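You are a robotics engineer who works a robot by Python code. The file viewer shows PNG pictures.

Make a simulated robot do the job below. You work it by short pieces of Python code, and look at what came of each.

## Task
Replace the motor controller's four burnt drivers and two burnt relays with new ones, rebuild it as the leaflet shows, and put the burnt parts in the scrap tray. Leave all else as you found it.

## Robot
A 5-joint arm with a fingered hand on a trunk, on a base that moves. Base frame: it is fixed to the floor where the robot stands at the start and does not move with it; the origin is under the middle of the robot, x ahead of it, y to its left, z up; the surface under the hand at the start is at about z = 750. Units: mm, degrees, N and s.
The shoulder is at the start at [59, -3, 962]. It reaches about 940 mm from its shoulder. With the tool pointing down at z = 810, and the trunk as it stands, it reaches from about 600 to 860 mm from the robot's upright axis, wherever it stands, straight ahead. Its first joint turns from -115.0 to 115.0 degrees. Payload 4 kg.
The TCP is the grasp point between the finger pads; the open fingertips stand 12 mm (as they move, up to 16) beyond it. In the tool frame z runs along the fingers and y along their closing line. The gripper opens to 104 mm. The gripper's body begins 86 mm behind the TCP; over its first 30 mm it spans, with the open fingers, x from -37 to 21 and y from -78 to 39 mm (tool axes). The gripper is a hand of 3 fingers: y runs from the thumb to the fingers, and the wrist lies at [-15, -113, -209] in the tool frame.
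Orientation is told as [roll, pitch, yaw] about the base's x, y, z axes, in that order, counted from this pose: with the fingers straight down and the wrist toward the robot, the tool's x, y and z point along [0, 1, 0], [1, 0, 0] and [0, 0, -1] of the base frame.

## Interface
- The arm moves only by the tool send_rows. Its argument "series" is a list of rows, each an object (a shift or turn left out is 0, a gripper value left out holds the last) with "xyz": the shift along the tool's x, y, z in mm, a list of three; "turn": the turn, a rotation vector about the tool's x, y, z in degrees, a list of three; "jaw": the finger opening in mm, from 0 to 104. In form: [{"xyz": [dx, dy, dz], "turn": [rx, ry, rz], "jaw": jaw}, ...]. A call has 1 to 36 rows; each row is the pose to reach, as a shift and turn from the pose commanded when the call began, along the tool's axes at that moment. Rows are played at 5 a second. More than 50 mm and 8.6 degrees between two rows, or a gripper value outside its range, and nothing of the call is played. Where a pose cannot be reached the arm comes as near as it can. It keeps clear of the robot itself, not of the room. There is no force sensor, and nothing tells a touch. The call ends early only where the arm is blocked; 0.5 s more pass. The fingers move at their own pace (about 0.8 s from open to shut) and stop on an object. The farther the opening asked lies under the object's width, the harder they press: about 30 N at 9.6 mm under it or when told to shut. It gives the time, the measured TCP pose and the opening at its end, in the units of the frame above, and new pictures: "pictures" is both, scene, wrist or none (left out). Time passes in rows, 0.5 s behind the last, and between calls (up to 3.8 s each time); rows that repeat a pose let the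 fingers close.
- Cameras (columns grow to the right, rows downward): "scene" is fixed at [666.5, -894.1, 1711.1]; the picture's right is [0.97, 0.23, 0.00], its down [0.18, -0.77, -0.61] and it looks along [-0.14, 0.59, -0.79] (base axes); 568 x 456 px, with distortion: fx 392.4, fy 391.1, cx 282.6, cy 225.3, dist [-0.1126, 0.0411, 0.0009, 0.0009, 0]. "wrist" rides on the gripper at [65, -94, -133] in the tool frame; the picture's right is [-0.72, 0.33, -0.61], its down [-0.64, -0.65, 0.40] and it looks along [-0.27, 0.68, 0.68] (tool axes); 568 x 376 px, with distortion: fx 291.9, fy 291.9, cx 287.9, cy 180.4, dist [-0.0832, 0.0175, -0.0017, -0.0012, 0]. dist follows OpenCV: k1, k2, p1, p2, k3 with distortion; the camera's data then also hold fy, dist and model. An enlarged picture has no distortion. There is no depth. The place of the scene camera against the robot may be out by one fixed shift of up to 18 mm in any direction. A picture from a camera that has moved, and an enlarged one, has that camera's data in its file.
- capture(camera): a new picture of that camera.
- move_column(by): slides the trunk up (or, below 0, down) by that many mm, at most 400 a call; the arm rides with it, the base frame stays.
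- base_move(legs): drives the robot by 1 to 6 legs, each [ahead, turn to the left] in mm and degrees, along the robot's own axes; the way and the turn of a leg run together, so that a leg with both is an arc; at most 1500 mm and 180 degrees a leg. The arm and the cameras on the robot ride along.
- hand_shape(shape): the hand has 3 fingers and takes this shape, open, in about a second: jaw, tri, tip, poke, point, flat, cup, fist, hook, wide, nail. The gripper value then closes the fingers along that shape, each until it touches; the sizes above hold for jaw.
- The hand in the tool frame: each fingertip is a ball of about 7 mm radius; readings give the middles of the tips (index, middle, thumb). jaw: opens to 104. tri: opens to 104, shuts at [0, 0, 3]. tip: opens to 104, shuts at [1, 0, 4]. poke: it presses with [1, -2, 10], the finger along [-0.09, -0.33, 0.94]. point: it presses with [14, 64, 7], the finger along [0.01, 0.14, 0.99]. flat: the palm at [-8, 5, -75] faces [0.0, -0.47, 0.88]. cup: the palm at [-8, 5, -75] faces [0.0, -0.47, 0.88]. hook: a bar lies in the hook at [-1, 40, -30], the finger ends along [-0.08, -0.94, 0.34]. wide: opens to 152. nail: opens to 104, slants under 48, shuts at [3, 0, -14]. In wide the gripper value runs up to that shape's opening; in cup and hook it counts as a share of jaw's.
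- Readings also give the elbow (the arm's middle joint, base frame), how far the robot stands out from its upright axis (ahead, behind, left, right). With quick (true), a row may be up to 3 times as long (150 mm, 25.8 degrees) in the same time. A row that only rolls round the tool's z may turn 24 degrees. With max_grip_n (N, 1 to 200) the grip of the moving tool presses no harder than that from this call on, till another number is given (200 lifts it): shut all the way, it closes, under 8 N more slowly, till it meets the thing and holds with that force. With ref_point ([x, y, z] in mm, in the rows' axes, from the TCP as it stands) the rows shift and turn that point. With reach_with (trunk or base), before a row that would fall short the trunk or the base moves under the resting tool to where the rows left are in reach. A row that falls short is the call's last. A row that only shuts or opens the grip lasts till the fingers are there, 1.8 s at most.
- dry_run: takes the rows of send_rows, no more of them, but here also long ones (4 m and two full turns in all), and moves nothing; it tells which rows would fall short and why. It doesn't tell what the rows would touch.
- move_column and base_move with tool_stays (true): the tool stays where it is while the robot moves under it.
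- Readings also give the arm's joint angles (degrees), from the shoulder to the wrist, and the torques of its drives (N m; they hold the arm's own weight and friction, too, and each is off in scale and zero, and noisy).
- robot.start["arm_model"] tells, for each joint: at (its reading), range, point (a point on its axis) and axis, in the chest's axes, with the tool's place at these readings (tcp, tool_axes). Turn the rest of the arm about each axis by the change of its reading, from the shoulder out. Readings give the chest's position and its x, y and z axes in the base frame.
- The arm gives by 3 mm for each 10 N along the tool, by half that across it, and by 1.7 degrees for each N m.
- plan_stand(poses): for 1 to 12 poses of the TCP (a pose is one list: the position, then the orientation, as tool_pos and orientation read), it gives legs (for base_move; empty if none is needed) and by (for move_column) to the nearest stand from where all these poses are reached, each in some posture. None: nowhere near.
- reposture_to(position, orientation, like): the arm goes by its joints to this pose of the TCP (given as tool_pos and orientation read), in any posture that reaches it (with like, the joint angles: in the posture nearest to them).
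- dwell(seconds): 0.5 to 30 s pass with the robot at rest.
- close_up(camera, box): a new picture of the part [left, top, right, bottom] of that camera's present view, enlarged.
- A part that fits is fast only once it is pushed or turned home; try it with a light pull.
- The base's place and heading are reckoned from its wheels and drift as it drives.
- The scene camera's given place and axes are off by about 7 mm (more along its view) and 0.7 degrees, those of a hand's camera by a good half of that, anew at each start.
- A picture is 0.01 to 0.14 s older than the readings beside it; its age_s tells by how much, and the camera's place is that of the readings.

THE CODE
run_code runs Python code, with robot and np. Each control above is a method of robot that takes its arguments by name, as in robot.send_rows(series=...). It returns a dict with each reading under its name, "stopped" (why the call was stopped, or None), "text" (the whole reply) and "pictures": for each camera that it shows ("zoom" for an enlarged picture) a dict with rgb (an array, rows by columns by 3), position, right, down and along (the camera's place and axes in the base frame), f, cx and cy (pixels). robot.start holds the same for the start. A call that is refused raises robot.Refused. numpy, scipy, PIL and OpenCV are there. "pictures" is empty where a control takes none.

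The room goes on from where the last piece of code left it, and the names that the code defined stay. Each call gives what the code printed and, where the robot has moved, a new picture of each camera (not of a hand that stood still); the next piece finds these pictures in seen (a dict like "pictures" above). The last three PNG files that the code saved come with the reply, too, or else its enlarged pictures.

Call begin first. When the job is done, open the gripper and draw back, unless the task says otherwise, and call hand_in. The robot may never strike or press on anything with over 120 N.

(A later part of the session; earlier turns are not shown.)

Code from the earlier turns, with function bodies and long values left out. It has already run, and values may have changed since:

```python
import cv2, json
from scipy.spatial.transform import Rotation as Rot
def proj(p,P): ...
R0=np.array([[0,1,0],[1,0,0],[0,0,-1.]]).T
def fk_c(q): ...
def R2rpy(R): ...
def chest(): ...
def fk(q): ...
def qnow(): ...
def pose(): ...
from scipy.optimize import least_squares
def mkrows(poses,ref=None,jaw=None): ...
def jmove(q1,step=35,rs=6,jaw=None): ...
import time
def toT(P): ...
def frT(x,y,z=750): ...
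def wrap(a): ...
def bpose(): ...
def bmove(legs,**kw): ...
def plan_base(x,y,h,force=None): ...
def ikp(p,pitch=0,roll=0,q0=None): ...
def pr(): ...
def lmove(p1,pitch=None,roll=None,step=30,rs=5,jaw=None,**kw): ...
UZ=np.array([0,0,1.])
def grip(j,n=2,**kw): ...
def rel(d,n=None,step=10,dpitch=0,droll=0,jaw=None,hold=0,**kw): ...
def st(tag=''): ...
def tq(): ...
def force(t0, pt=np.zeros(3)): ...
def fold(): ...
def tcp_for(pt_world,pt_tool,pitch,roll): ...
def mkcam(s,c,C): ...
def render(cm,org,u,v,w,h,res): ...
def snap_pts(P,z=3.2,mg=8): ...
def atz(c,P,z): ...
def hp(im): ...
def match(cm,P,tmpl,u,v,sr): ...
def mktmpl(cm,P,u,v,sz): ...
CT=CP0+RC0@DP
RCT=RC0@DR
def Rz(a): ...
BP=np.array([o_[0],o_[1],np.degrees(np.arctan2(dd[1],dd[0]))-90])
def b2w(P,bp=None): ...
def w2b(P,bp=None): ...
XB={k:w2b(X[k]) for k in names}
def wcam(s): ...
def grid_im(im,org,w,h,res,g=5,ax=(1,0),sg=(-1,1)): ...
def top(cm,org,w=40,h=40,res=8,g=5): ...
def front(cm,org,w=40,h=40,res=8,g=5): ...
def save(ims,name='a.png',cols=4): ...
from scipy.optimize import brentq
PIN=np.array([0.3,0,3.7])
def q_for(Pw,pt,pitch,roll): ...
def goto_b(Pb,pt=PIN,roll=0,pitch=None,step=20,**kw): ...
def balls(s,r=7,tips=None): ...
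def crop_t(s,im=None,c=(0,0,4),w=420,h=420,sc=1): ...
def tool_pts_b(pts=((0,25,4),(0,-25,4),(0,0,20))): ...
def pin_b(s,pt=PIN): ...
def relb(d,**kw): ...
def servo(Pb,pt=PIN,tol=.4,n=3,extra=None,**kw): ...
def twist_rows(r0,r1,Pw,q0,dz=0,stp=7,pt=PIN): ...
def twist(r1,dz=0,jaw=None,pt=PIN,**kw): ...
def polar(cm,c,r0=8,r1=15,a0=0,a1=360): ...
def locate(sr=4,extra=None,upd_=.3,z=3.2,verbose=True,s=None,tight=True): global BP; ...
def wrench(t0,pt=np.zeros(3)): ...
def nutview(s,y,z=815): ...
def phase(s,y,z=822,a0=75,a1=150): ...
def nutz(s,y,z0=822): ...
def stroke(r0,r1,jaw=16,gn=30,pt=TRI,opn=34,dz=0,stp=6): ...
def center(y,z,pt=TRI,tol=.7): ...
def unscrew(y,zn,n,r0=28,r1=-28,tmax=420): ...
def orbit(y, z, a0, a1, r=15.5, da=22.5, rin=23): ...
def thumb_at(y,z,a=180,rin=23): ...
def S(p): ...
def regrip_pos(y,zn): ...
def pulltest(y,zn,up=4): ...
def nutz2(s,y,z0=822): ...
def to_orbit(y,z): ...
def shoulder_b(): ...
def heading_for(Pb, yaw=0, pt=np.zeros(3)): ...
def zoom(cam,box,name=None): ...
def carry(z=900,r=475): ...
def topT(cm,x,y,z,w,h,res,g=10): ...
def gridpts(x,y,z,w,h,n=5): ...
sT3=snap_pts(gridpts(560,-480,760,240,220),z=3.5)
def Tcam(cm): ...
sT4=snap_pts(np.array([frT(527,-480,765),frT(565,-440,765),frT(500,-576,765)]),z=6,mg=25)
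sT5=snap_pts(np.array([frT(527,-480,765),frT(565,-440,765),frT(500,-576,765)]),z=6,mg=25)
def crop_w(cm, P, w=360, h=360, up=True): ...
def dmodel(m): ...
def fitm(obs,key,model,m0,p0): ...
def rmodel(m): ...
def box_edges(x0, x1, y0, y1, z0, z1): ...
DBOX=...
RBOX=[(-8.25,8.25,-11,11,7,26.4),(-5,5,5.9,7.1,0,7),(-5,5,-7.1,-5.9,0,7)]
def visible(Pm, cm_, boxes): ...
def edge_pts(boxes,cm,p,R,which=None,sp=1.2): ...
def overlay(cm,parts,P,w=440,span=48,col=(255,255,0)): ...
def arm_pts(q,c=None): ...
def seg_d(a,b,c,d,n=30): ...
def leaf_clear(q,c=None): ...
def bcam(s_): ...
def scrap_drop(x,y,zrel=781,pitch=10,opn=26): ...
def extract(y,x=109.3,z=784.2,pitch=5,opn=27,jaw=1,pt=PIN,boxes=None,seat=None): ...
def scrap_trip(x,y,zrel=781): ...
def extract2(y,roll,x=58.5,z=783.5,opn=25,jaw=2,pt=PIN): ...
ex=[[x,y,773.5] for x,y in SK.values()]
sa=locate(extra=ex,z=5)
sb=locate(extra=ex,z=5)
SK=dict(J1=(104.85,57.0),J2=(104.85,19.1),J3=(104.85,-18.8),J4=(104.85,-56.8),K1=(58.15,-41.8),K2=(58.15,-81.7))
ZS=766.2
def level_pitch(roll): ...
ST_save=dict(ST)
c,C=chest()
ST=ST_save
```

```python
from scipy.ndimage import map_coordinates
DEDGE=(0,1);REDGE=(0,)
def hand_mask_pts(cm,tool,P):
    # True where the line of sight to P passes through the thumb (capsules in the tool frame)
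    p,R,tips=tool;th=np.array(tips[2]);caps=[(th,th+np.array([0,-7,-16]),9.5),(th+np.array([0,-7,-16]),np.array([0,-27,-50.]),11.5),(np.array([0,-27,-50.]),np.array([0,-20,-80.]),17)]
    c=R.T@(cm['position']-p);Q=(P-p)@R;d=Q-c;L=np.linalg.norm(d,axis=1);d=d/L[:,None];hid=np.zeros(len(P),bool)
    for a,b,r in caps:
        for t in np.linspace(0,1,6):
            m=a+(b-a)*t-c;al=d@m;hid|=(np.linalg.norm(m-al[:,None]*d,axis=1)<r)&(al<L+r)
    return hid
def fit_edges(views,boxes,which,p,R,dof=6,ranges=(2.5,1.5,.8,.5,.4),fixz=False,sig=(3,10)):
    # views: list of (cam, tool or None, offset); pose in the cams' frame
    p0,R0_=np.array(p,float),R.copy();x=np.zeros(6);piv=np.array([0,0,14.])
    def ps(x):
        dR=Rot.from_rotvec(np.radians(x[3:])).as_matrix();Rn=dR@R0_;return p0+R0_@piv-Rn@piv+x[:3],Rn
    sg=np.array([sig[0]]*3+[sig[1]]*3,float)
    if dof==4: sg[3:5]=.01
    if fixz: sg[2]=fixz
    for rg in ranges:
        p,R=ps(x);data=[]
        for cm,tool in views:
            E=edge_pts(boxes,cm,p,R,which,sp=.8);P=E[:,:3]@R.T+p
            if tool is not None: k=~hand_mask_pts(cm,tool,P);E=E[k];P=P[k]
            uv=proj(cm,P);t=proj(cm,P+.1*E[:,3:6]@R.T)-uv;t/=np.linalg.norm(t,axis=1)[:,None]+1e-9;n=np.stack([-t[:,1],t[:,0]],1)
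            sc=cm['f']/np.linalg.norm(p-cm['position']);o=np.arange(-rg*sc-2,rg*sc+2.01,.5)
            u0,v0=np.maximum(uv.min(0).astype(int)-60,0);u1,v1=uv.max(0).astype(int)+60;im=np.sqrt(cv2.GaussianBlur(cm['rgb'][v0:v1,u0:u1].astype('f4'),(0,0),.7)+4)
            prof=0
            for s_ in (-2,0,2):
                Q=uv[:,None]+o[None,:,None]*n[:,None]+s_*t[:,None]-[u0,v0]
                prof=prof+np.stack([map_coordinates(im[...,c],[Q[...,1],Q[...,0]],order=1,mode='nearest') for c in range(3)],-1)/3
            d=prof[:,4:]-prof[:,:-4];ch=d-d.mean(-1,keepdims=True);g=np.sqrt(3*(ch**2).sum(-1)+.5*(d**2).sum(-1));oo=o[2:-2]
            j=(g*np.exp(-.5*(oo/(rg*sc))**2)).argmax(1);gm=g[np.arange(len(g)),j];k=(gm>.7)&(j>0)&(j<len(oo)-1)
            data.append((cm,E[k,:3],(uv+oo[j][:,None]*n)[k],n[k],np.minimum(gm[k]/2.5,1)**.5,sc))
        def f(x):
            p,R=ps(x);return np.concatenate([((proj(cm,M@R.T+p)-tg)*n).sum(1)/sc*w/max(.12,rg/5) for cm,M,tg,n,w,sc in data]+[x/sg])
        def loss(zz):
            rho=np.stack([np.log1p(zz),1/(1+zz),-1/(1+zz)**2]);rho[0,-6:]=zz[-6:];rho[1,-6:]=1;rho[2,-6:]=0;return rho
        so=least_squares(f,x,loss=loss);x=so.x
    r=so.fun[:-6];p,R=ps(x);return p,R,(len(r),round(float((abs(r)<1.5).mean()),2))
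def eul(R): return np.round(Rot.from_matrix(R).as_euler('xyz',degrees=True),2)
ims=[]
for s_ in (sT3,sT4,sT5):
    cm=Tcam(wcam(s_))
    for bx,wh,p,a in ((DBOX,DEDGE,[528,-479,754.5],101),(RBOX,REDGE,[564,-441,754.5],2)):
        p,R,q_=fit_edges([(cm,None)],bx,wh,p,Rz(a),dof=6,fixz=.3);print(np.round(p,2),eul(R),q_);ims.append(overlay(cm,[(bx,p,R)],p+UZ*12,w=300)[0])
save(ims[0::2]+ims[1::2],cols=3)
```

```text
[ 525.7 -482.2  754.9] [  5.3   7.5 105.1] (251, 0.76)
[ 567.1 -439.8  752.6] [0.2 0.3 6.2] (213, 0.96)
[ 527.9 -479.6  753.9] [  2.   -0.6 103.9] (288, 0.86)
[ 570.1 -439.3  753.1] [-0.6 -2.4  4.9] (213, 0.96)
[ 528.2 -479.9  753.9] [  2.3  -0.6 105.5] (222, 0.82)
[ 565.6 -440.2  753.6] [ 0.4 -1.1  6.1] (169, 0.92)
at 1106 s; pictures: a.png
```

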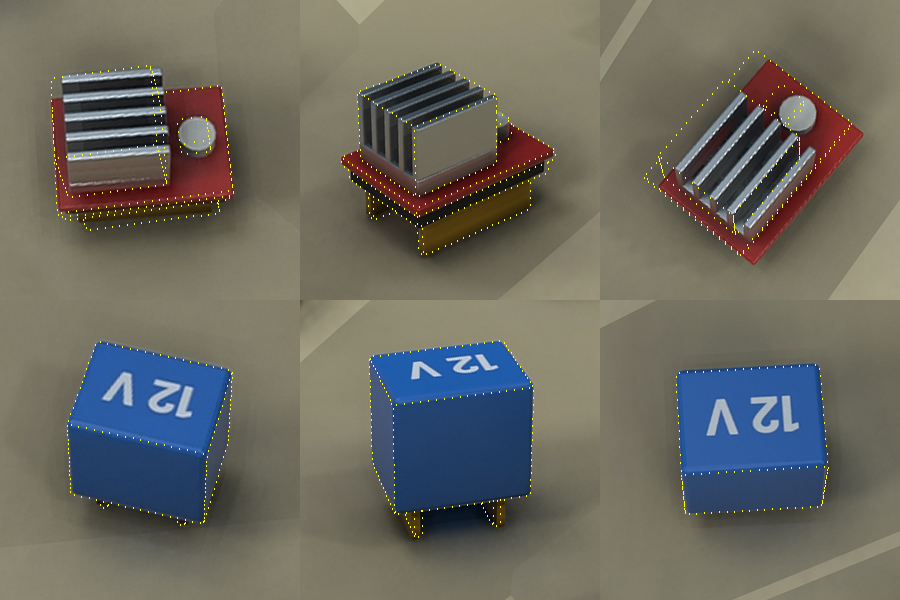

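```python
RBOX=[(-8.1,8.1,-10.72,10.72,7.1,26.4),(-5,5,5.9,7.1,0,7.1),(-5,5,-7.1,-5.9,0,7.1)]
FINS=[(-3.8,12.1,y-.6,y+.6,13.1,23.3) for y in (-6.8,-3.4,0,3.4,6.8)]
DBOX=[(-13.9,13.9,-9.9,9.9,9.55,11.15),(-3.8,12.1,-7.4,7.4,11.15,13.1)]+FINS+[(-13.2,13.2,-9.2,9.2,7,9.55),(-11,11,6.1,7.4,0,7),(-11,11,-7.4,-6.1,0,7),(-11.0,-6.8,-2.1,2.1,11.15,14.5)]
DEDGE=(0,2,3,4,5,6,8,9)
def corners(b): return np.array([[x,y,z] for x in b[0:2] for y in b[2:4] for z in b[4:6]],float)
TRIM=np.array([[-8.9+2.8*np.cos(a),2.8*np.sin(a),z] for a in np.linspace(0,6.28,16,endpoint=False) for z in (11.15,14.5)])
def colmask(im,kind):
    f=im.astype('f4');r,g,b=f[...,0],f[...,1],f[...,2];s_=r+g+b+20
    if kind=='red': v=np.minimum((r-g)/s_*4-.55,(1-abs(g-b)/s_*9))*3+.0
    elif kind=='purple': v=np.minimum((b-g)/s_*9-1,(r-g)/s_*25-.5)*2
    else: v=((b-r)/s_*6-1)*2
    return np.clip(v+.5,0,1)
def hullfill(m,v,P,val):
    h=cv2.convexHull((proj(v,P)*16*2+8).astype('i4'));cv2.fillConvexPoly(m,h,val,cv2.LINE_AA,4)
def rmask(v,kind,p,R):
    n=v['rgb'].shape[0];m=np.zeros((2*n,2*n),'u1')
    if kind=='blue': hullfill(m,v,corners(RBOX[0])@R.T+p,255)
    else:
        hullfill(m,v,corners(DBOX[0])@R.T+p,255);hullfill(m,v,corners((-3.8,12.1,-7.4,7.4,11.15,23.3))@R.T+p,0);hullfill(m,v,TRIM@R.T+p,0)
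    return cv2.resize(m,(n,n),interpolation=cv2.INTER_AREA).astype('f4')/255
def fit_mask(cm,tool,kind,p,R,dof=4,fixz=.3,sig=(5,15),blur=(12,5,2),ignore=None):
    p0=np.array(p,float);R0_=R.copy();piv=np.array([0,0,14.]);_,v=overlay(cm,[],p0+R@piv,w=280,span=56);ob=colmask(v['rgb'],kind)
    if kind=='blue': ob=cv2.morphologyEx(ob,cv2.MORPH_CLOSE,np.ones((13,13),'u1'))
    W=np.ones_like(ob)
    if tool is not None:
        yy,xx=np.mgrid[:280,:280];P=p0+R@piv+((xx.ravel()-139.5)[:,None]*v['right']+(yy.ravel()-139.5)[:,None]*v['down'])/5;W=1-hand_mask_pts(v,tool,P).reshape(280,280).astype('f4')
    sg=np.array([sig[0]]*3+[sig[1]]*3,float)
    if dof==4: sg[3:5]=.01
    if fixz: sg[2]=fixz
    def ps(x):
        Rn=Rot.from_rotvec(np.radians(x[3:])).as_matrix()@R0_;return p0+R0_@piv-Rn@piv+x[:3],Rn
    x=np.zeros(6);h=np.array([.15,.15,.15,.7,.7,.7])
    for bl in blur:
        f=lambda x:np.r_[cv2.GaussianBlur((rmask(v,kind,*ps(x))-ob)*W,(0,0),bl)[::3,::3].ravel()*3,x/sg]
        for it in range(6):
            r=f(x);J=np.stack([(f(x+h*e)-f(x-h*e))/(2*h@e) for e in np.eye(6)],1);dx=-np.linalg.solve(J.T@J+1e-3*np.eye(6),J.T@r);x=x+np.clip(dx,[-3,-3,-3,-8,-8,-8],[3,3,3,8,8,8])
            if np.abs(dx/h).max()<.3:break
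    p,R=ps(x);m=rmask(v,kind,p,R);iou=(np.minimum(m,ob)*W).sum()/(np.maximum(m,ob)*W).sum();return p,R,round(float(iou),2)
def fit_part(cm,tool,kind,p,R,dof=4,fixz=.3,sig=(5,15),blur=(12,5,2)):
    p1,R1,iou=fit_mask(cm,tool,kind,p,R,dof,fixz,sig,blur);bx,wh=(RBOX,(0,)) if kind=='blue' else (DBOX,DEDGE)
    p2,R2,q_=fit_edges([(cm,tool)],bx,wh,p1,R1,dof,ranges=(.7,.5,.4),fixz=fixz,sig=(1,3));return p2,R2,(iou,q_,np.round(p2-p1,2).tolist())
ims=[];tt=time.time()
for s_ in (sT3,sT4,sT5):
    cm=Tcam(wcam(s_))
    for kind,bx,p,a in (('red',DBOX,[529,-478,754.2],97),('blue',RBOX,[563,-442,754.2],0)):
        p,R,q_=fit_part(cm,None,kind,p,Rz(a),dof=6,fixz=3);print(np.round(p,2).tolist(),eul(R),q_);ims.append(overlay(cm,[(bx,p,R)],p+UZ*12,w=300)[0])
print(time.time()-tt);save(ims[0::2]+ims[1::2],cols=3)
```

```text
[525.45, -480.69, 756.41] [  3.   -1.  105.2] (0.89, (501, 0.91), [-1.14, -0.18, 2.38])
[564.92, -440.45, 756.16] [ 0.8 -0.4  6.7] (0.96, (207, 0.96), [-1.45, -2.35, 2.06])
[529.02, -479.81, 753.43] [  0.2  -0.3 105.5] (0.89, (545, 0.9), [-0.54, 0.2, 0.18])
[566.12, -438.66, 755.04] [-0.7 -2.5  4.9] (0.89, (210, 0.93), [-3.38, 1.62, 1.0])
[525.83, -480.6, 753.92] [  0.3  -0.3 105.8] (0.83, (651, 0.88), [-1.03, 0.97, 3.24])
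[564.2, -440.35, 757.26] [ 0.1 -1.3  5.8] (0.99, (166, 0.95), [-0.85, 0.02, 2.3])
4.47258186340332
at 1106 s; pictures: a.png
```

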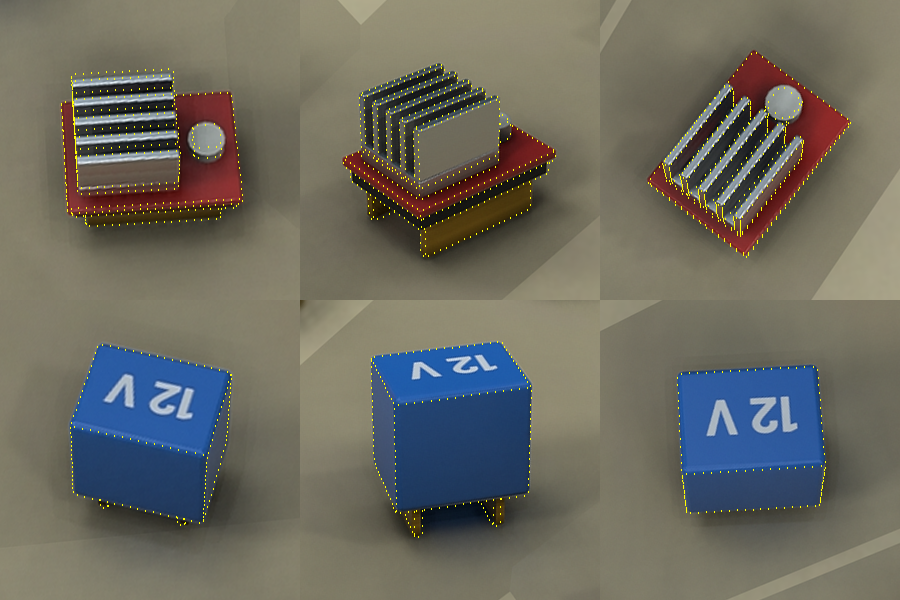

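```python
BPW=np.array([*frT(273.2,488)[:2],1.17-22.7])   # the board in my table map
def frW(x,y,z=750): return b2w(w2b(frT(x,y,z),BPW))
def toW(P): return toT(b2w(w2b(P),BPW))
def Wyaw(): return BP[2]-BPW[2]-22.7      # heading of the map's x axis in the robot's frame
def Wcam(s_):
    cm=wcam(s_);Q=Rz(-Wyaw());return mkcam(s_,toW(cm['position']),Q@np.stack([cm['right'],cm['down'],cm['along']],1))
def baseW(): b=bpose();return np.r_[toW([b[0],b[1],0])[:2],wrap(b[2]-Wyaw())]
def goW(x,y,h,force=None):
    P=frW(x,y);legs=plan_base(P[0],P[1],h+Wyaw(),force);r=bmove(legs);print('base W',baseW());return r
lmove(b2w([20,-60,900]),10,0);carry(930)
goW(-250,-450,0,force=0)
lmove(frW(330,-480,960),10,0)
sV=snap_pts(np.array([frW(x,y,760) for x in (330,450,600) for y in (-250,-400,-550)]),z=2)
save([top(Wcam(sV),[470,-410,760],520,480,1.6,50)])
```

```text
base W [-223.1 -448.6    1.7]
at 1122 s; pictures: scene, wrist, t.png, a.png
```

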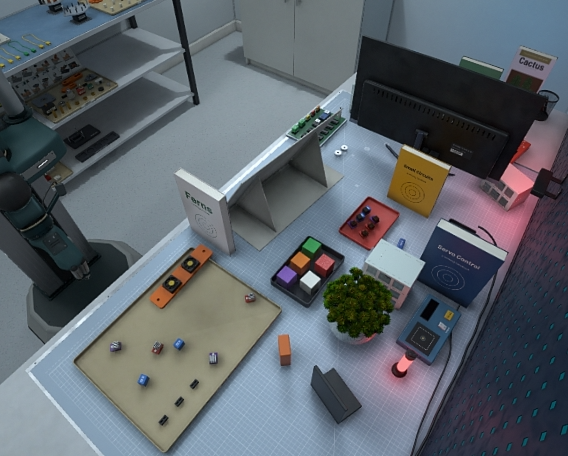

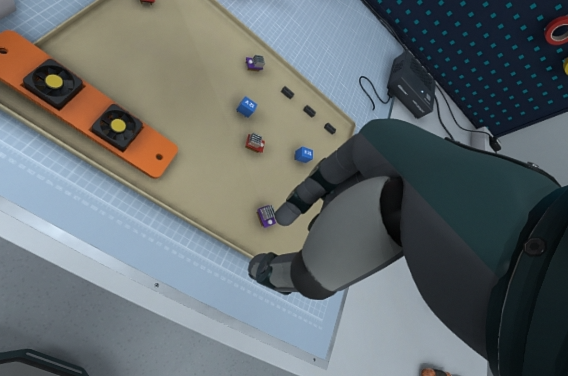

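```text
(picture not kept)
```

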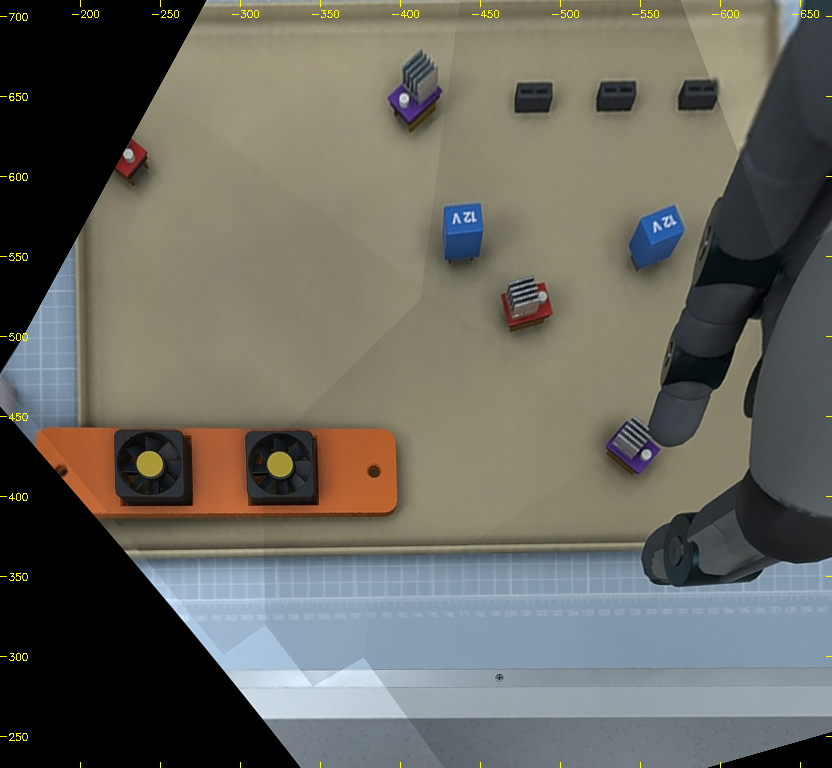

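```python
jmove([10,-14,140,40,0]);st()
sU=snap_pts(np.array([frW(280,y,z) for z in (50,400,700) for y in (-250,-500,-750)]),z=1.6)
cm=Wcam(sU);print(cm['position'])
save([top(cm,[350,-550,0],1100,700,.7,100)])
```

```text
T [ 193.1 -474.8 1032.1] ori [0.1, 22.6, -28.9] w 24.1 tq [0.86, -5.02, -6.92, -0.28, 0.02]
[  93.3 -402.3 1200.1]
at 1124 s; pictures: scene, wrist, t.png, a.png
```

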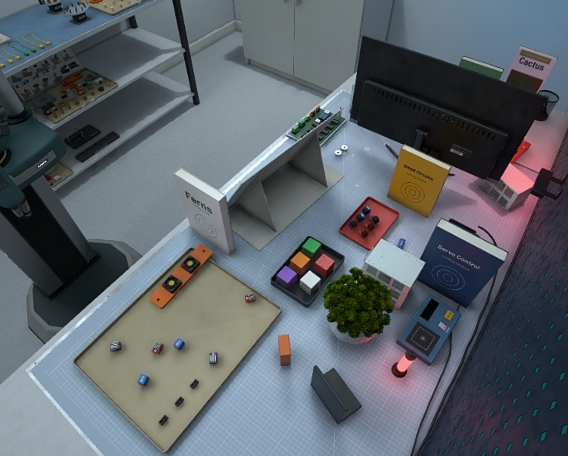

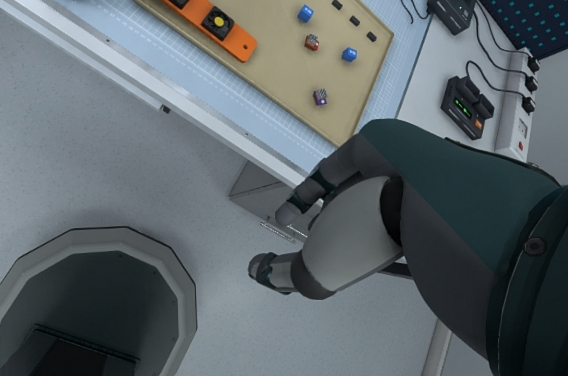

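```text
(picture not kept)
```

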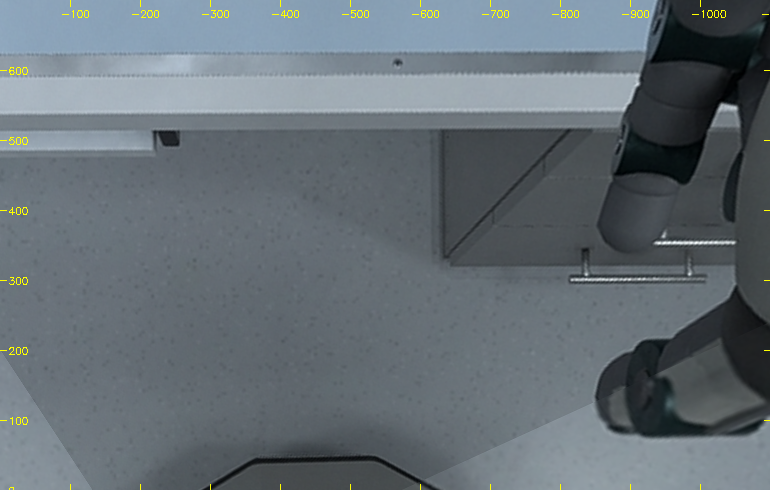

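```python
ZT=754.3
def tool_yaw(roll):
    R=fk_c(np.array([0,30,100,13+level_pitch(roll),roll]))[1];return np.degrees(np.arctan2(R[1,1],R[0,1]))
def stand_for(P,yaw,roll,rad):
    # base place (same frame as P) and heading so that the pinch is at P with this yaw
    q=np.array([0,30,100,13+level_pitch(roll),roll]);p,R=fk_c(q);lat=(p+R@PIN)[1];az=yaw-tool_yaw(roll)
    return np.r_[(np.array([P[0],P[1],0])-Rz(az)@np.array([rad,lat,0]))[:2],wrap(az)]
cm=Wcam(sV);PARTS={}
for k,kind,p,a in (('R1','blue',[557,-440],186),('R2','blue',[556,-558],201),('redB','red',[519,-478],105),('purB','purple',[431,-545],52),('purA','purple',[641,-409],-45)):
    p,R,q_=fit_part(cm,None,kind,[*p,ZT],Rz(a));PARTS[k]=(kind,p,eul(R)[2]);print(k,p,eul(R),q_)
kind,p,a=PARTS['R1'];B=stand_for(p,a,168,600);print(B,baseW())
```

```text
R1 [ 556.2 -438.   753.2] [   0.     0.  -175.5] (0.95, (210, 1.0), [-0.09, 0.2, -0.09])
R2 [ 553.  -555.7  753.1] [   0.     0.  -156.6] (0.96, (189, 1.0), [-0.04, 0.03, -0.08])
redB [ 517.1 -478.6  752.9] [ -0.   -0.  105.1] (0.81, (556, 0.92), [0.11, -0.05, -0.69])
purB [ 428.2 -544.2  753.2] [-0.  -0.  49.9] (0.84, (454, 0.99), [-0.1, 0.05, -0.53])
purA [ 645.5 -409.2  754.1] [  0.   -0.  -46.9] (0.84, (545, 0.83), [-0.06, 0.04, -0.22])
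[ -40.8 -378.    -5. ] [-223.1 -448.6    1.6]
at 1124 s; pictures: none, as the robot has not moved
```

```python
ZT=753.2
def approach_stand(B,back=110):
    h=np.radians(B[2]);b=baseW()
    goW(B[0]-back*np.cos(h),B[1]-back*np.sin(h),B[2])
    b=baseW();d=np.array(B[:2])-b[:2];a=np.degrees(np.arctan2(d[1],d[0]));t=wrap(a-b[2])
    legs=([[0,t]] if abs(t)>1.5 else [])+[[np.linalg.norm(d),0]]
    bmove(legs);print('base W',baseW(),'wanted',B)
approach_stand(B)
b=baseW();Pf=frW(b[0]+540*np.cos(np.radians(B[2])),b[1]+540*np.sin(np.radians(B[2])),930)
lmove(Pf,15,0)
ps=[];q=qnow()
for t in np.linspace(0,1,21)[1:]:
    q,ok=ikp(Pf,15+(level_pitch(168)-15)*t,168*t,q);assert ok,q;ps.append(fk(q))
print(q,robot.dry_run(series=mkrows(ps))['text'])
```

```text
base W [-148.5 -367.7   -5.4]
base W [ -41.  -379.2   -5.1] wanted [ -40.8 -378.    -5. ]
[ -0.9  48.5  75.8  93.3 168. ] every row is in reach
fingertips at the last pose, as now bent (base frame): [[341.0, -594.0, 926.0], [366.0, -598.0, 977.0], [382.0, -605.0, 927.0]]
at 1133 s; pictures: scene, wrist
```

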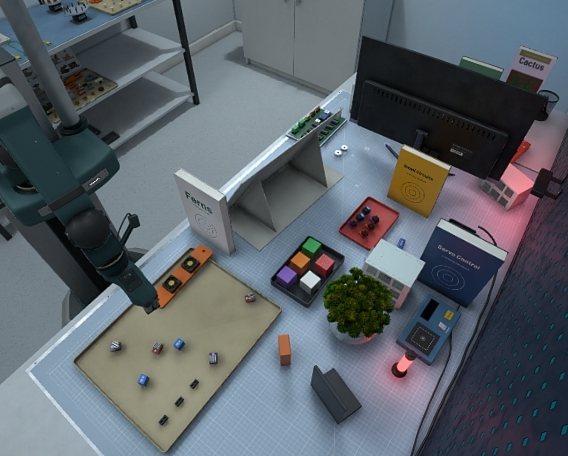

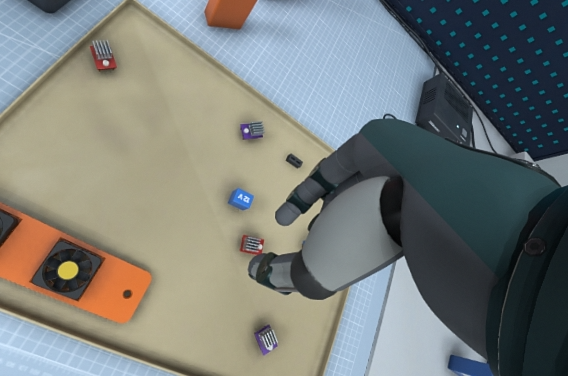

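```python
def see_part(k,z=5,tool=True,show_=True,fixz=.3,sig=(5,15)):
    kind,p,a=PARTS[k];s_=snap_pts(np.array([frW(p[0],p[1],p[2]+12)]),z=z,mg=30);cm=Wcam(s_)
    C=np.stack([cm['right'],cm['down'],cm['along']],1);Rt=C@RCT.T;tl=(cm['position']-Rt@CT,Rt,s_['tips'])
    p,R,q_=fit_part(cm,tl,kind,[p[0],p[1],ZT],Rz(a),fixz=fixz,sig=sig);print(k,np.round(p,2).tolist(),eul(R)[2],q_)
    if q_[0]>.7: PARTS[k]=(kind,p,eul(R)[2])
    im=overlay(cm,[(RBOX if kind=='blue' else DBOX,p,R)],p+UZ*12,w=360,span=60)[0]
    if show_:save([im])
    return dict(s=s_,cm=cm,tool=tl,p=p,R=R,im=im,q=q_)
def goto_w(Pw,roll,pt=PIN,dp=0,step=20,**kw):
    a=level_pitch(roll)+dp;p,R=tcp_for(frW(*Pw),pt,a,roll);return lmove(p,a,roll,step=step,**kw)
v=see_part('R1')
lmove(Pf,level_pitch(168),168,rs=7.5);st();print(qnow())
kind,p,a=PARTS['R1'];goto_w([p[0],p[1],p[2]+60],168,jaw=27);v=see_part('R1');print(eul(v['tool'][1]@R0.T))
```

```text
R1 [559.1, -433.92, 753.35] -174.73 (0.97, (210, 0.88), [-0.5, 0.53, 0.61])
 T [ 564.7 -413.2  930.1] ori [-7.1, 0.4, 164.7] w 24.1 tq [0.19, -18.84, -5.97, 0.66, -0.03]
[ -0.8  47.9  76.8  92.6 168.1]
R1 [560.19, -432.84, 754.33] -172.95 (0.93, (157, 0.87), [0.88, -0.57, 1.2])
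[  -7.7   -0.3 -174.6]
at 1142 s; pictures: scene, wrist, t.png, a.png
```

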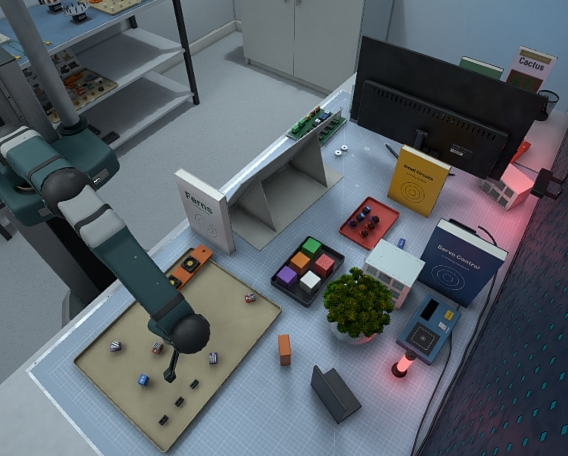

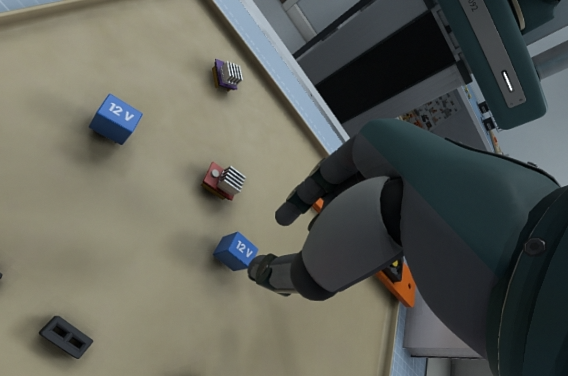

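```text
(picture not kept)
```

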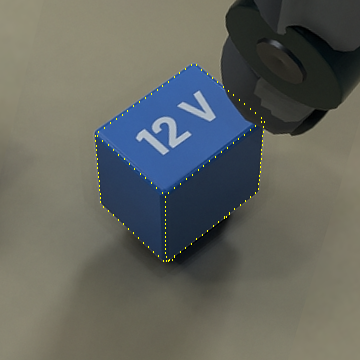

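```python
def relw(d,**kw): return rel(Rz(Wyaw())@np.array(d,float),**kw)
GR=dict(blue=np.array([0,0,17.5]),red=np.array([4.15,0,19.3]),purple=np.array([4.15,0,19.3]))
def pick(k,gn=8,jaw=6):
    kind=PARTS[k][0];ims=[]
    for dz in (22,0):
        v=see_part(k,show_=False,fixz=.05,sig=(3,6));assert v['q'][0]>.7
        e=v['p']+v['R']@GR[kind]+UZ*dz-(v['tool'][0]+v['tool'][1]@PIN);t0=tq();relw(e,step=6,hold=1);print('  moved',e,force(t0))
    v=see_part(k,show_=False,fixz=.05,sig=(2,4));e=v['p']+v['R']@GR[kind]-(v['tool'][0]+v['tool'][1]@PIN);print('  left',e,'yaw off',wrap(eul(v['tool'][1]@R0.T)[2]-eul(v['R'])[2]))
    if np.linalg.norm(e)>.8: relw(e,hold=1)
    ims.append(v['im']);grip(jaw,8,max_grip_n=gn);print('  w',ST['gripper_width'],ST['fingertips'][0],ST['fingertips'][2])
    v=see_part(k,show_=False,fixz=.05,sig=(2,4));ims.append(v['im'])
    pt_,Rt=v['tool'][:2];HAND.update(kind=kind,name=k,p=Rt.T@(v['p']-pt_),R=Rt.T@v['R'])
    rel([0,0,30],step=6);ims.append(inhand());save(ims)
HAND={}
def inhand(s_=None,depth=.4,upd_=True):
    # pose of the held part in the tool frame
    if s_ is None:
        p,R=pose();s_=snap_pts(np.array([p+R@(HAND['p']+HAND['R']@np.array([0,0,12.]))]),z=6,mg=25)
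    # work in a frame that is the part's last pose
    Q=HAND['R'].T;cm=mkcam(s_,Q@(CT-HAND['p']),Q@RCT);tl=(-Q@HAND['p'],Q,s_['tips']);kind=HAND['kind']
    p,R,q_=fit_part(cm,tl,kind,np.zeros(3),np.eye(3),dof=6,fixz=depth,sig=(2,8),blur=(6,3,1.5))
    print('  in hand: shift',np.round(p,2).tolist(),'turn',eul(R),q_,'w',ST['gripper_width'])
    im=overlay(cm,[(RBOX if kind=='blue' else DBOX,p,R)],p+UZ*12,w=360,span=50)[0]
    if upd_: HAND['p']=HAND['p']+HAND['R']@p;HAND['R']=HAND['R']@R
    return im
pick('R1')
print(HAND['p'],HAND['p']+HAND['R']@GR['blue'])
```

```text
R1 [559.58, -432.47, 753.26] -173.71 (0.94, (161, 0.73), [0.22, -0.17, 0.06])
  moved [  1.    1.8 -19.9] [ 0.2  0.1 -0.1]
R1 [559.71, -432.78, 753.25] -173.08 (0.96, (132, 0.86), [0.02, -0.16, 0.05])
  moved [  0.5   0.3 -22. ] [0.1 0.2 0.4]
R1 [559.04, -432.49, 753.23] -175.42 (0.63, (130, 0.86), [0.94, -0.38, 0.01])
  left [-0.3  0.2  0.2] yaw off 0.8899999999999864
  w 10.9 [1.3, 11.6, 3.8] [-0.4, -15.9, 3.0]
R1 [560.06, -432.38, 753.24] -173.92 (0.73, (114, 0.9), [0.41, -0.26, 0.01])
  in hand: shift [-0.99, 0.58, 0.81] turn [ 0.3  1.  -0.2] (0.74, (118, 0.93), [0.01, -0.24, 0.29]) w 10.9
[ 2.8 -2.  20.1] [ 0.5 -1.6  2.8]
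at 1148 s; pictures: scene, wrist, t.png, a.png
```

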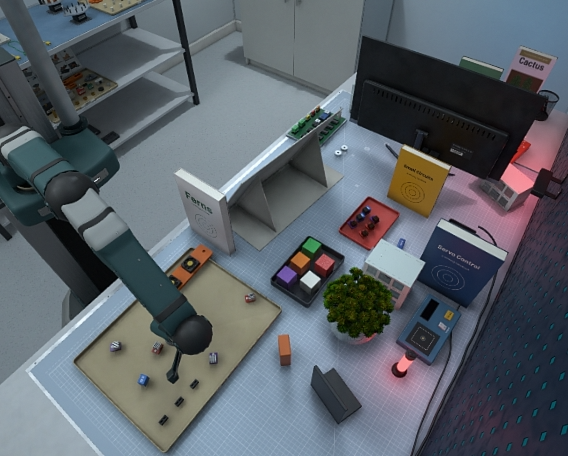

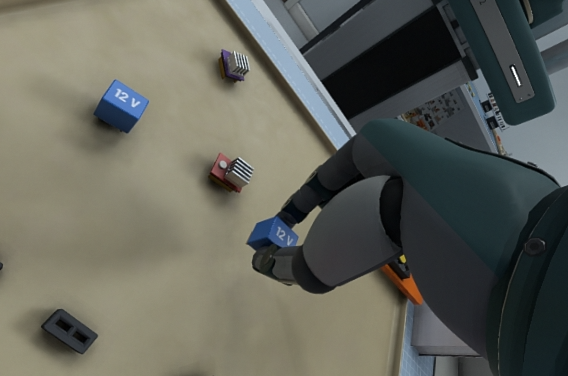

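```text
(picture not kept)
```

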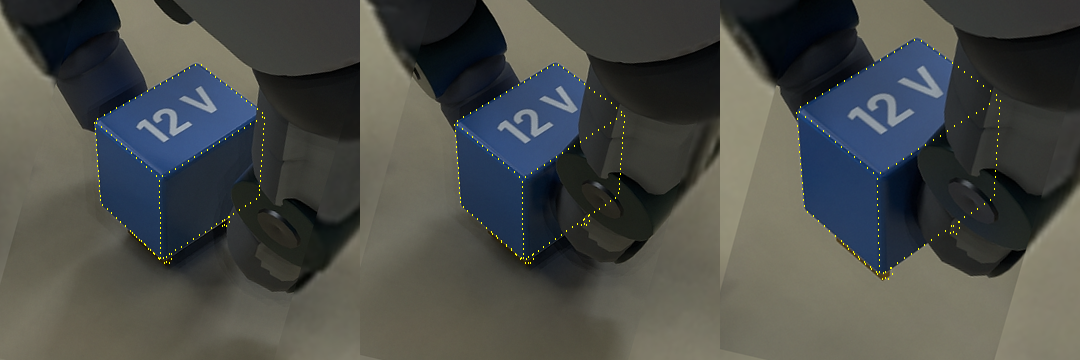

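```python
def upright():
    def f(x): return (fk_c(np.array([0,30,100,13+x[0],x[1]]))[1]@HAND['R'])[:2,2]*50
    x=least_squares(f,[0,0.]).x;p,R=fk_c(np.array([0,30,100,13+x[0],x[1]]));Rp=R@HAND['R']
    return x[0],x[1],np.degrees(np.arctan2(Rp[1,0],Rp[0,0])),(p+R@HAND['p'])[1]
def stand_b(k,rad=620):
    a,rl,psi,lat=upright();az=-psi;P=np.array([*SK[k],0])-Rz(az)@np.array([rad,lat,0]);return np.r_[P[:2],az]
def baseB(): b=bpose();return np.r_[w2b([b[0],b[1],0])[:2],wrap(b[2]-BP[2])]
def goB(B,force=None):
    P=b2w([B[0],B[1],0]);bmove(plan_base(P[0],P[1],B[2]+BP[2],force));print('base b',baseB(),'wanted',B)
lmove(Pf,level_pitch(168),168,step=25);lmove(Pf,0,0,rs=7);im1=inhand()
bmove([[-160,0]]);carry(930);print(upright(),stand_b('K1'));save([im1,inhand()])
```

```text
in hand: shift [0.03, -0.11, 0.32] turn [-0.6 -0.4  3. ] (0.81, (109, 0.87), [0.07, 0.12, 0.3]) w 10.9
(np.float64(-1.2533110861014232), np.float64(-11.71228031226724), np.float64(12.75978412687645), np.float64(7.481873169622228)) [-548.2   87.8  -12.8]
  in hand: shift [-0.02, 0.87, 0.18] turn [-0.9  0.5 -4. ] (0.79, (117, 0.88), [0.47, -0.28, 0.18]) w 10.6
at 1160 s; pictures: scene, wrist, t.png, a.png
```

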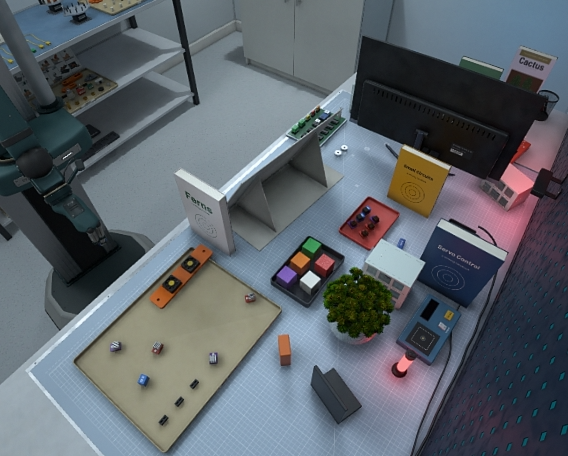

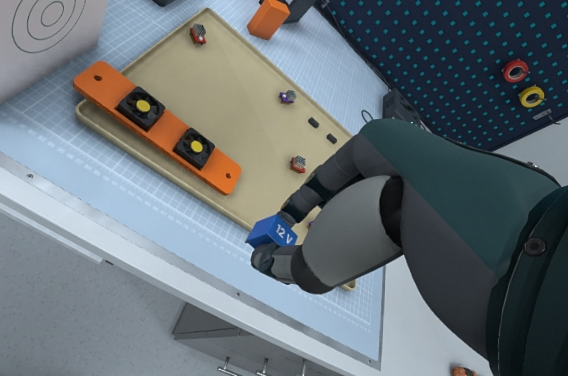

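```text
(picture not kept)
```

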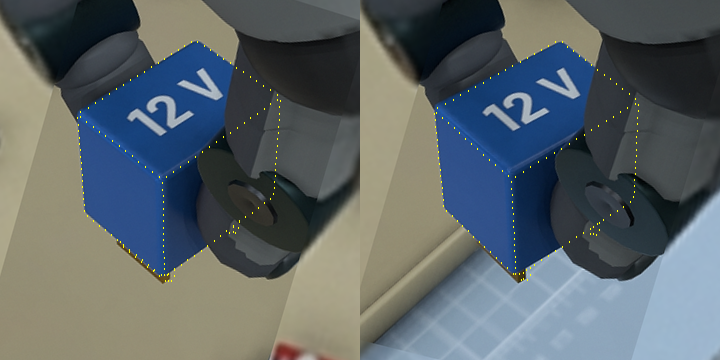

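```python
def arrive(B,force=0):
    goB(B,force)
    b=bpose();lmove(np.r_[b[:2],0]+Rz(b[2])@np.array([500,0,900]),12,0)
    # coarse search first, from the plain picture's region
    pts=[b2w(XB[k]+np.array([dx,dy,0])) for k in ('5A','sR','J1','J4','RF') for dx in (-30,30) for dy in (-30,30)]
    s=locate(sr=55,upd_=1,tight=False,s=snap_pts(np.array(pts),z=2.2,mg=10))
    s=locate(sr=6,upd_=1,tight=False);print('base b',baseB());return s
B=stand_b('K1');print(upright(),B);s=arrive(B)
```

```text
(np.float64(-1.5879903190713984), np.float64(-10.150884347973596), np.float64(7.560757814951542), np.float64(9.724821177637676)) [-557.7   30.1   -7.6]
base b [-541.    39.7   -7.7] wanted [-557.7   30.1   -7.6]
loc n=16/16 med 0.27 tool_b [-68.19, -38.38, 899.77] rpy [0.02, 12.12, -11.07] BP_T [329.2 506.2] 4.59
loc n=16/16 med 0.27 tool_b [-68.18, -38.39, 899.77] rpy [0.04, 12.14, -11.06] BP_T [329.2 506.2] 4.59
base b [-561.3   38.4   -9. ]
at 1174 s; pictures: scene, wrist, t.png
```

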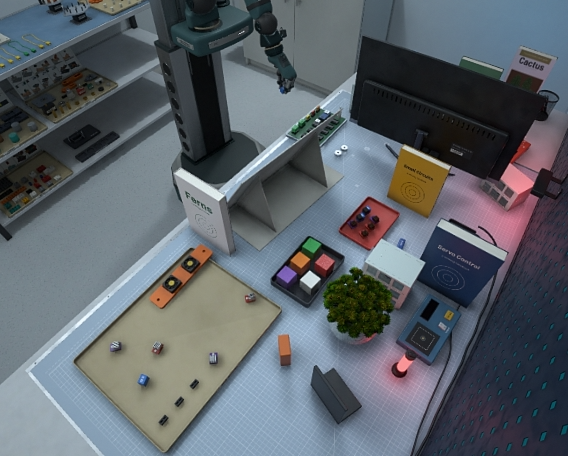

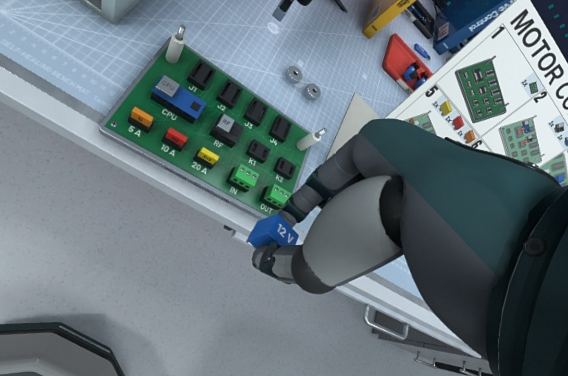

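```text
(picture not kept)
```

```python
def part_b(s): p,R=s['tool'];return p+R@HAND['p'],R@HAND['R']
def hover(k,z,step=20):
    a,rl,psi,lat=upright();p,R=tcp_for(b2w([*SK[k],z]),HAND['p'],a,rl);return lmove(p,a,rl,step=step)
def look(k,depth=.3,upd_=True):
    pp=w2b(pose()[0]+pose()[1]@(HAND['p']+HAND['R']@np.array([0,0,12.])))
    s=locate(verbose=False)
    z_=snap_pts(np.array([b2w(pp)]),z=6,mg=25);im=inhand(z_,depth,upd_)
    p,R=part_b(s);print('  part-socket',np.round(p-[*SK[k],ZS],2).tolist(),'rpy',eul(R),'n',sum(v<3 for v in s['e'].values()))
    s['zoom']=dict(s['cb'],rgb=z_['rgb']);return s,im
def sock_box(k):
    x,y=SK[k];a,b=(14.9,10.7) if k[0]=='J' else (9.45,11.8);return [(-a,a,-b,b,764.3,772.9)],np.array([x,y,0]),np.eye(3)
def view(s,k,w=480,span=56):
    p,R=part_b(s);return overlay(s['zoom'],[(RBOX if HAND['kind']=='blue' else DBOX,p,R)],np.array([*SK[k],(p[2]+12+773)/2]),w=w,span=span)[0]
hover('K1',815);hover('K1',790,10)
s,im=look('K1');s,im2=look('K1');save([im,view(s,'K1')])
```

```text
in hand: shift [-0.31, 6.22, 0.16] turn [21.5  1.6 19.1] (0.59, (66, 0.65), [0.28, 0.21, -0.27]) w 11.7
  part-socket [-0.53, 6.83, 24.69] rpy [21.5  1.7 18.5] n 14
  in hand: shift [1.03, -0.69, -0.61] turn [ 1.  -1.3  1.2] (0.59, (65, 0.72), [0.39, -0.12, -0.18]) w 11.7
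  part-socket [0.55, 6.75, 23.83] rpy [22.5  0.  19.2] n 14
at 1177 s; pictures: scene, wrist, t.png, a.png
```

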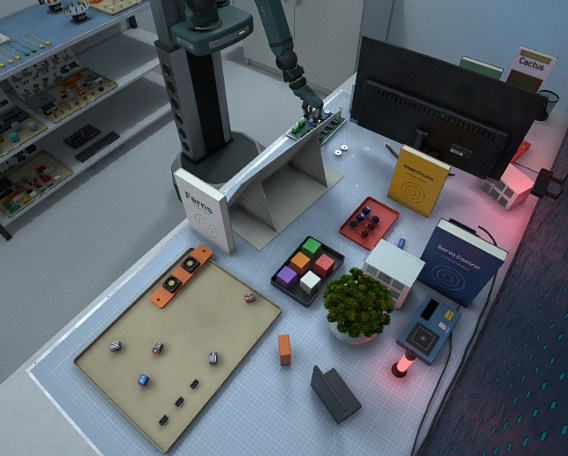

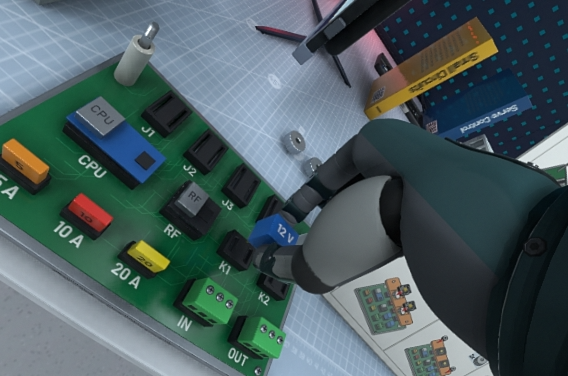

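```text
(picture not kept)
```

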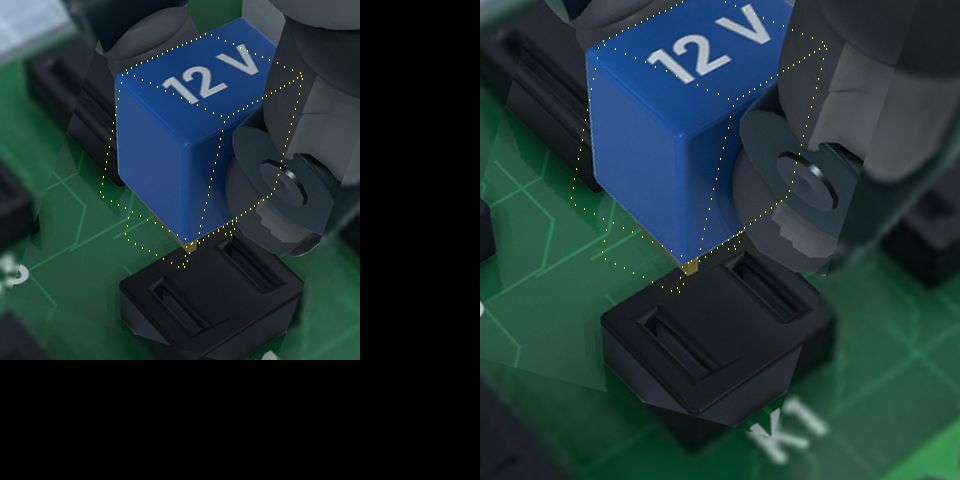

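```python
import inspect
s=locate();print(pr(),ST['gripper_width'],ST['fingertips'],BP)
pb,Rb=s['tool']
HAND['R']=Rb.T.copy();HAND['p']=np.array([0.8,-1.6,3])-HAND['R']@np.array([0,0,17.5]);print(HAND)
p,R=pose();z_=snap_pts(np.array([p+R@(HAND['p']+HAND['R']@np.array([0,0,12.]))]),z=6,mg=25)
Q=HAND['R'].T;cm=mkcam(z_,Q@(CT-HAND['p']),Q@RCT);tl=(-Q@HAND['p'],Q,z_['tips'])
im0,v=overlay(cm,[(RBOX,np.zeros(3),np.eye(3))],UZ*12,w=480,span=50)
p2,R2,q_=fit_edges([(cm,tl)],RBOX,(0,),np.zeros(3),np.eye(3),6,ranges=(2.5,1.5,.8,.5,.4),fixz=.5,sig=(2,5));print(p2,eul(R2),q_)
im1,v=overlay(cm,[(RBOX,p2,R2)],UZ*12,w=480,span=50)
save([v['rgb'],im0,im1]);print(RBOX,DBOX)
```

```text
loc n=14/14 med 0.36 tool_b [59.52, -42.52, 810.57] rpy [-6.36, -1.09, -0.05] BP_T [328.9 505.5] 4.56
(np.float64(-1.4999999999999716), np.float64(-10.2)) 11.7 [[1.2, 12.2, 4.1], [-9.2, -1.3, -58.0], [0.8, -14.2, 3.0]] [498.5 339.4 -18.1]
{'kind': 'blue', 'name': 'R1', 'p': array([ 2.7, -1.9, 20.4]), 'R': array([[ 0. ,  1. , -0.1],
       [ 1. , -0. ,  0. ],
       [ 0. , -0.1, -1. ]])}
[1.2 0.4 0.8] [-0.  -0.7  1.2] (114, 0.91)
[(-8.1, 8.1, -10.72, 10.72, 7.1, 26.4), (-5, 5, 5.9, 7.1, 0, 7.1), (-5, 5, -7.1, -5.9, 0, 7.1)] [(-13.9, 13.9, -9.9, 9.9, 9.55, 11.15), (-3.8, 12.1, -7.4, 7.4, 11.15, 13.1), (-3.8, 12.1, -7.3999999999999995, -6.2, 13.1, 23.3), (-3.8, 12.1, -4.0, -2.8, 13.1, 23.3), (-3.8, 12.1, -0.6, 0.6, 13.1, 23.3), (-3.8, 12.1, 2.8, 4.0, 13.1, 23.3), (-3.8, 12.1, 6.2, 7.3999999999999995, 13.1, 23.3), (-13.2, 13.2, -9.2, 9.2, 7, 9.55), (-11, 11, 6.1, 7.4, 0, 7), (-11, 11, -7.4, -6.1, 0, 7), (-11.0, -6.8, -2.1, 2.1, 11.15, 14.5)]
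at 1177 s; pictures: t.png, a.png
```

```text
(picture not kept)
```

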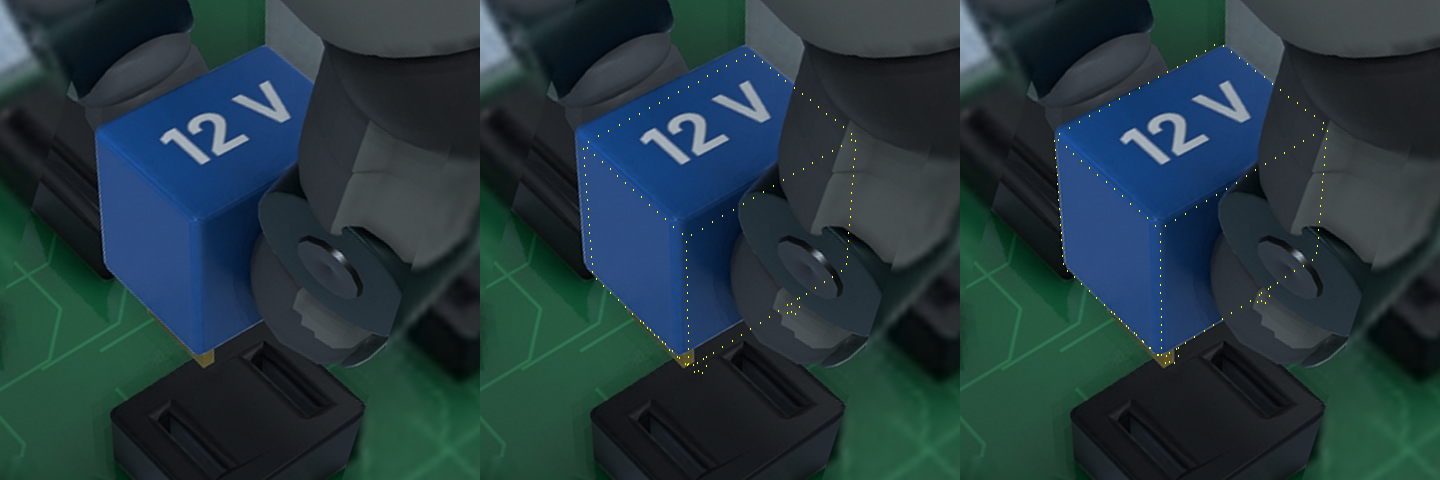

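```python
HAND['p']=HAND['p']+HAND['R']@p2;HAND['R']=HAND['R']@R2
def cen_t(): return HAND['p']+HAND['R']@GR[HAND['kind']]
def inhand(s_=None,depth=.4,upd_=True,ranges=(1.5,.8,.5,.4),sig=(1.5,3)):
    if s_ is None:
        p,R=pose();s_=snap_pts(np.array([p+R@(HAND['p']+HAND['R']@np.array([0,0,12.]))]),z=6,mg=25)
    Q=HAND['R'].T;cm=mkcam(s_,Q@(CT-HAND['p']),Q@RCT);tl=(-Q@HAND['p'],Q,s_['tips']);kind=HAND['kind']
    bx,wh=(RBOX,(0,)) if kind=='blue' else (DBOX,DEDGE)
    p,R,q_=fit_edges([(cm,tl)],bx,wh,np.zeros(3),np.eye(3),6,ranges=ranges,fixz=depth,sig=sig)
    im=overlay(cm,[(bx,p,R)],p+UZ*12,w=400,span=50)[0]
    ok=q_[1]>.6
    if upd_ and ok: HAND['p']=HAND['p']+HAND['R']@p;HAND['R']=HAND['R']@R
    print('  in hand: shift',np.round(p,2).tolist(),'turn',eul(R),q_,'w',ST['gripper_width'],'cen',np.round(cen_t(),2).tolist(),'mid',np.round((s_['tips'][0]+s_['tips'][2])/2,2).tolist())
    return im
for i in range(2): s,im=look('K1',depth=3)
print(upright())
save([im,view(s,'K1',w=400)])
```

```text
in hand: shift [-0.68, 0.48, 0.96] turn [-0.2 -0.1 -0.2] (115, 0.92) w 11.7 cen [1.48, -1.3, 1.15] mid [1.0, -1.0, 3.55]
  part-socket [0.36, 0.57, 25.56] rpy [-0.2 -0.9  1.1] n 14
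  in hand: shift [0.01, -0.0, 0.0] turn [ 0. -0.  0.] (113, 0.91) w 11.7 cen [1.47, -1.3, 1.15] mid [1.0, -1.0, 3.55]
  part-socket [0.37, 0.56, 25.55] rpy [-0.2 -0.9  1.1] n 14
(np.float64(-0.6132305258190143), np.float64(-10.181772133580733), np.float64(9.238824876504532), np.float64(9.753604577852483))
at 1177 s; pictures: t.png, a.png
```

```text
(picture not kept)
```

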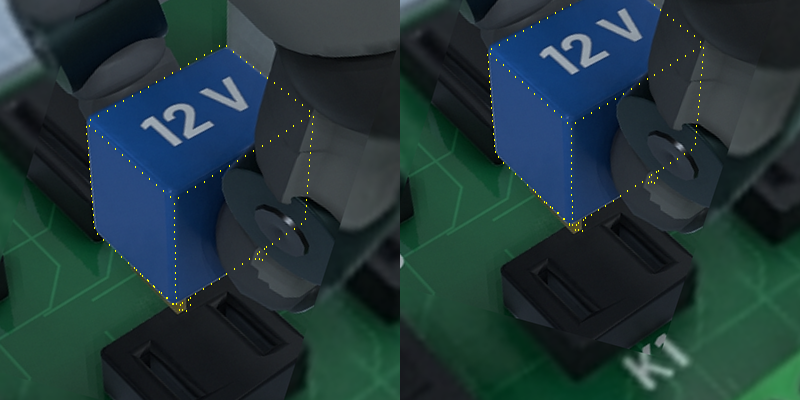

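```python
def align(k,s,dz,dpitch=0,droll=0,step=6):
    p,R=part_b(s);e=np.array([*SK[k],ZS+dz])-p
    if dpitch or droll:
        q=qnow();a,b=pr();P0,R0_=fk(q);pw=P0+R0_@HAND['p'];p1,_=tcp_for(pw+Rz(BP[2])@e,HAND['p'],a+dpitch,b+droll)
        return rel(p1-P0,dpitch=dpitch,droll=droll,step=step,hold=1)
    return relb(e,step=step,hold=1)
align('K1',s,9,dpitch=.8)
s,im=look('K1',depth=1);save([im,view(s,'K1',w=400)])
```

```text
in hand: shift [-1.39, 0.62, 0.78] turn [ 3.3 -0.2  5.4] (104, 0.92) w 12.8 cen [0.97, -2.65, 0.44] mid [0.05, -1.95, 3.05]
  part-socket [-0.83, 0.15, 9.7] rpy [ 3.2 -0.4  6.4] n 14
at 1178 s; pictures: scene, wrist, t.png, a.png
```

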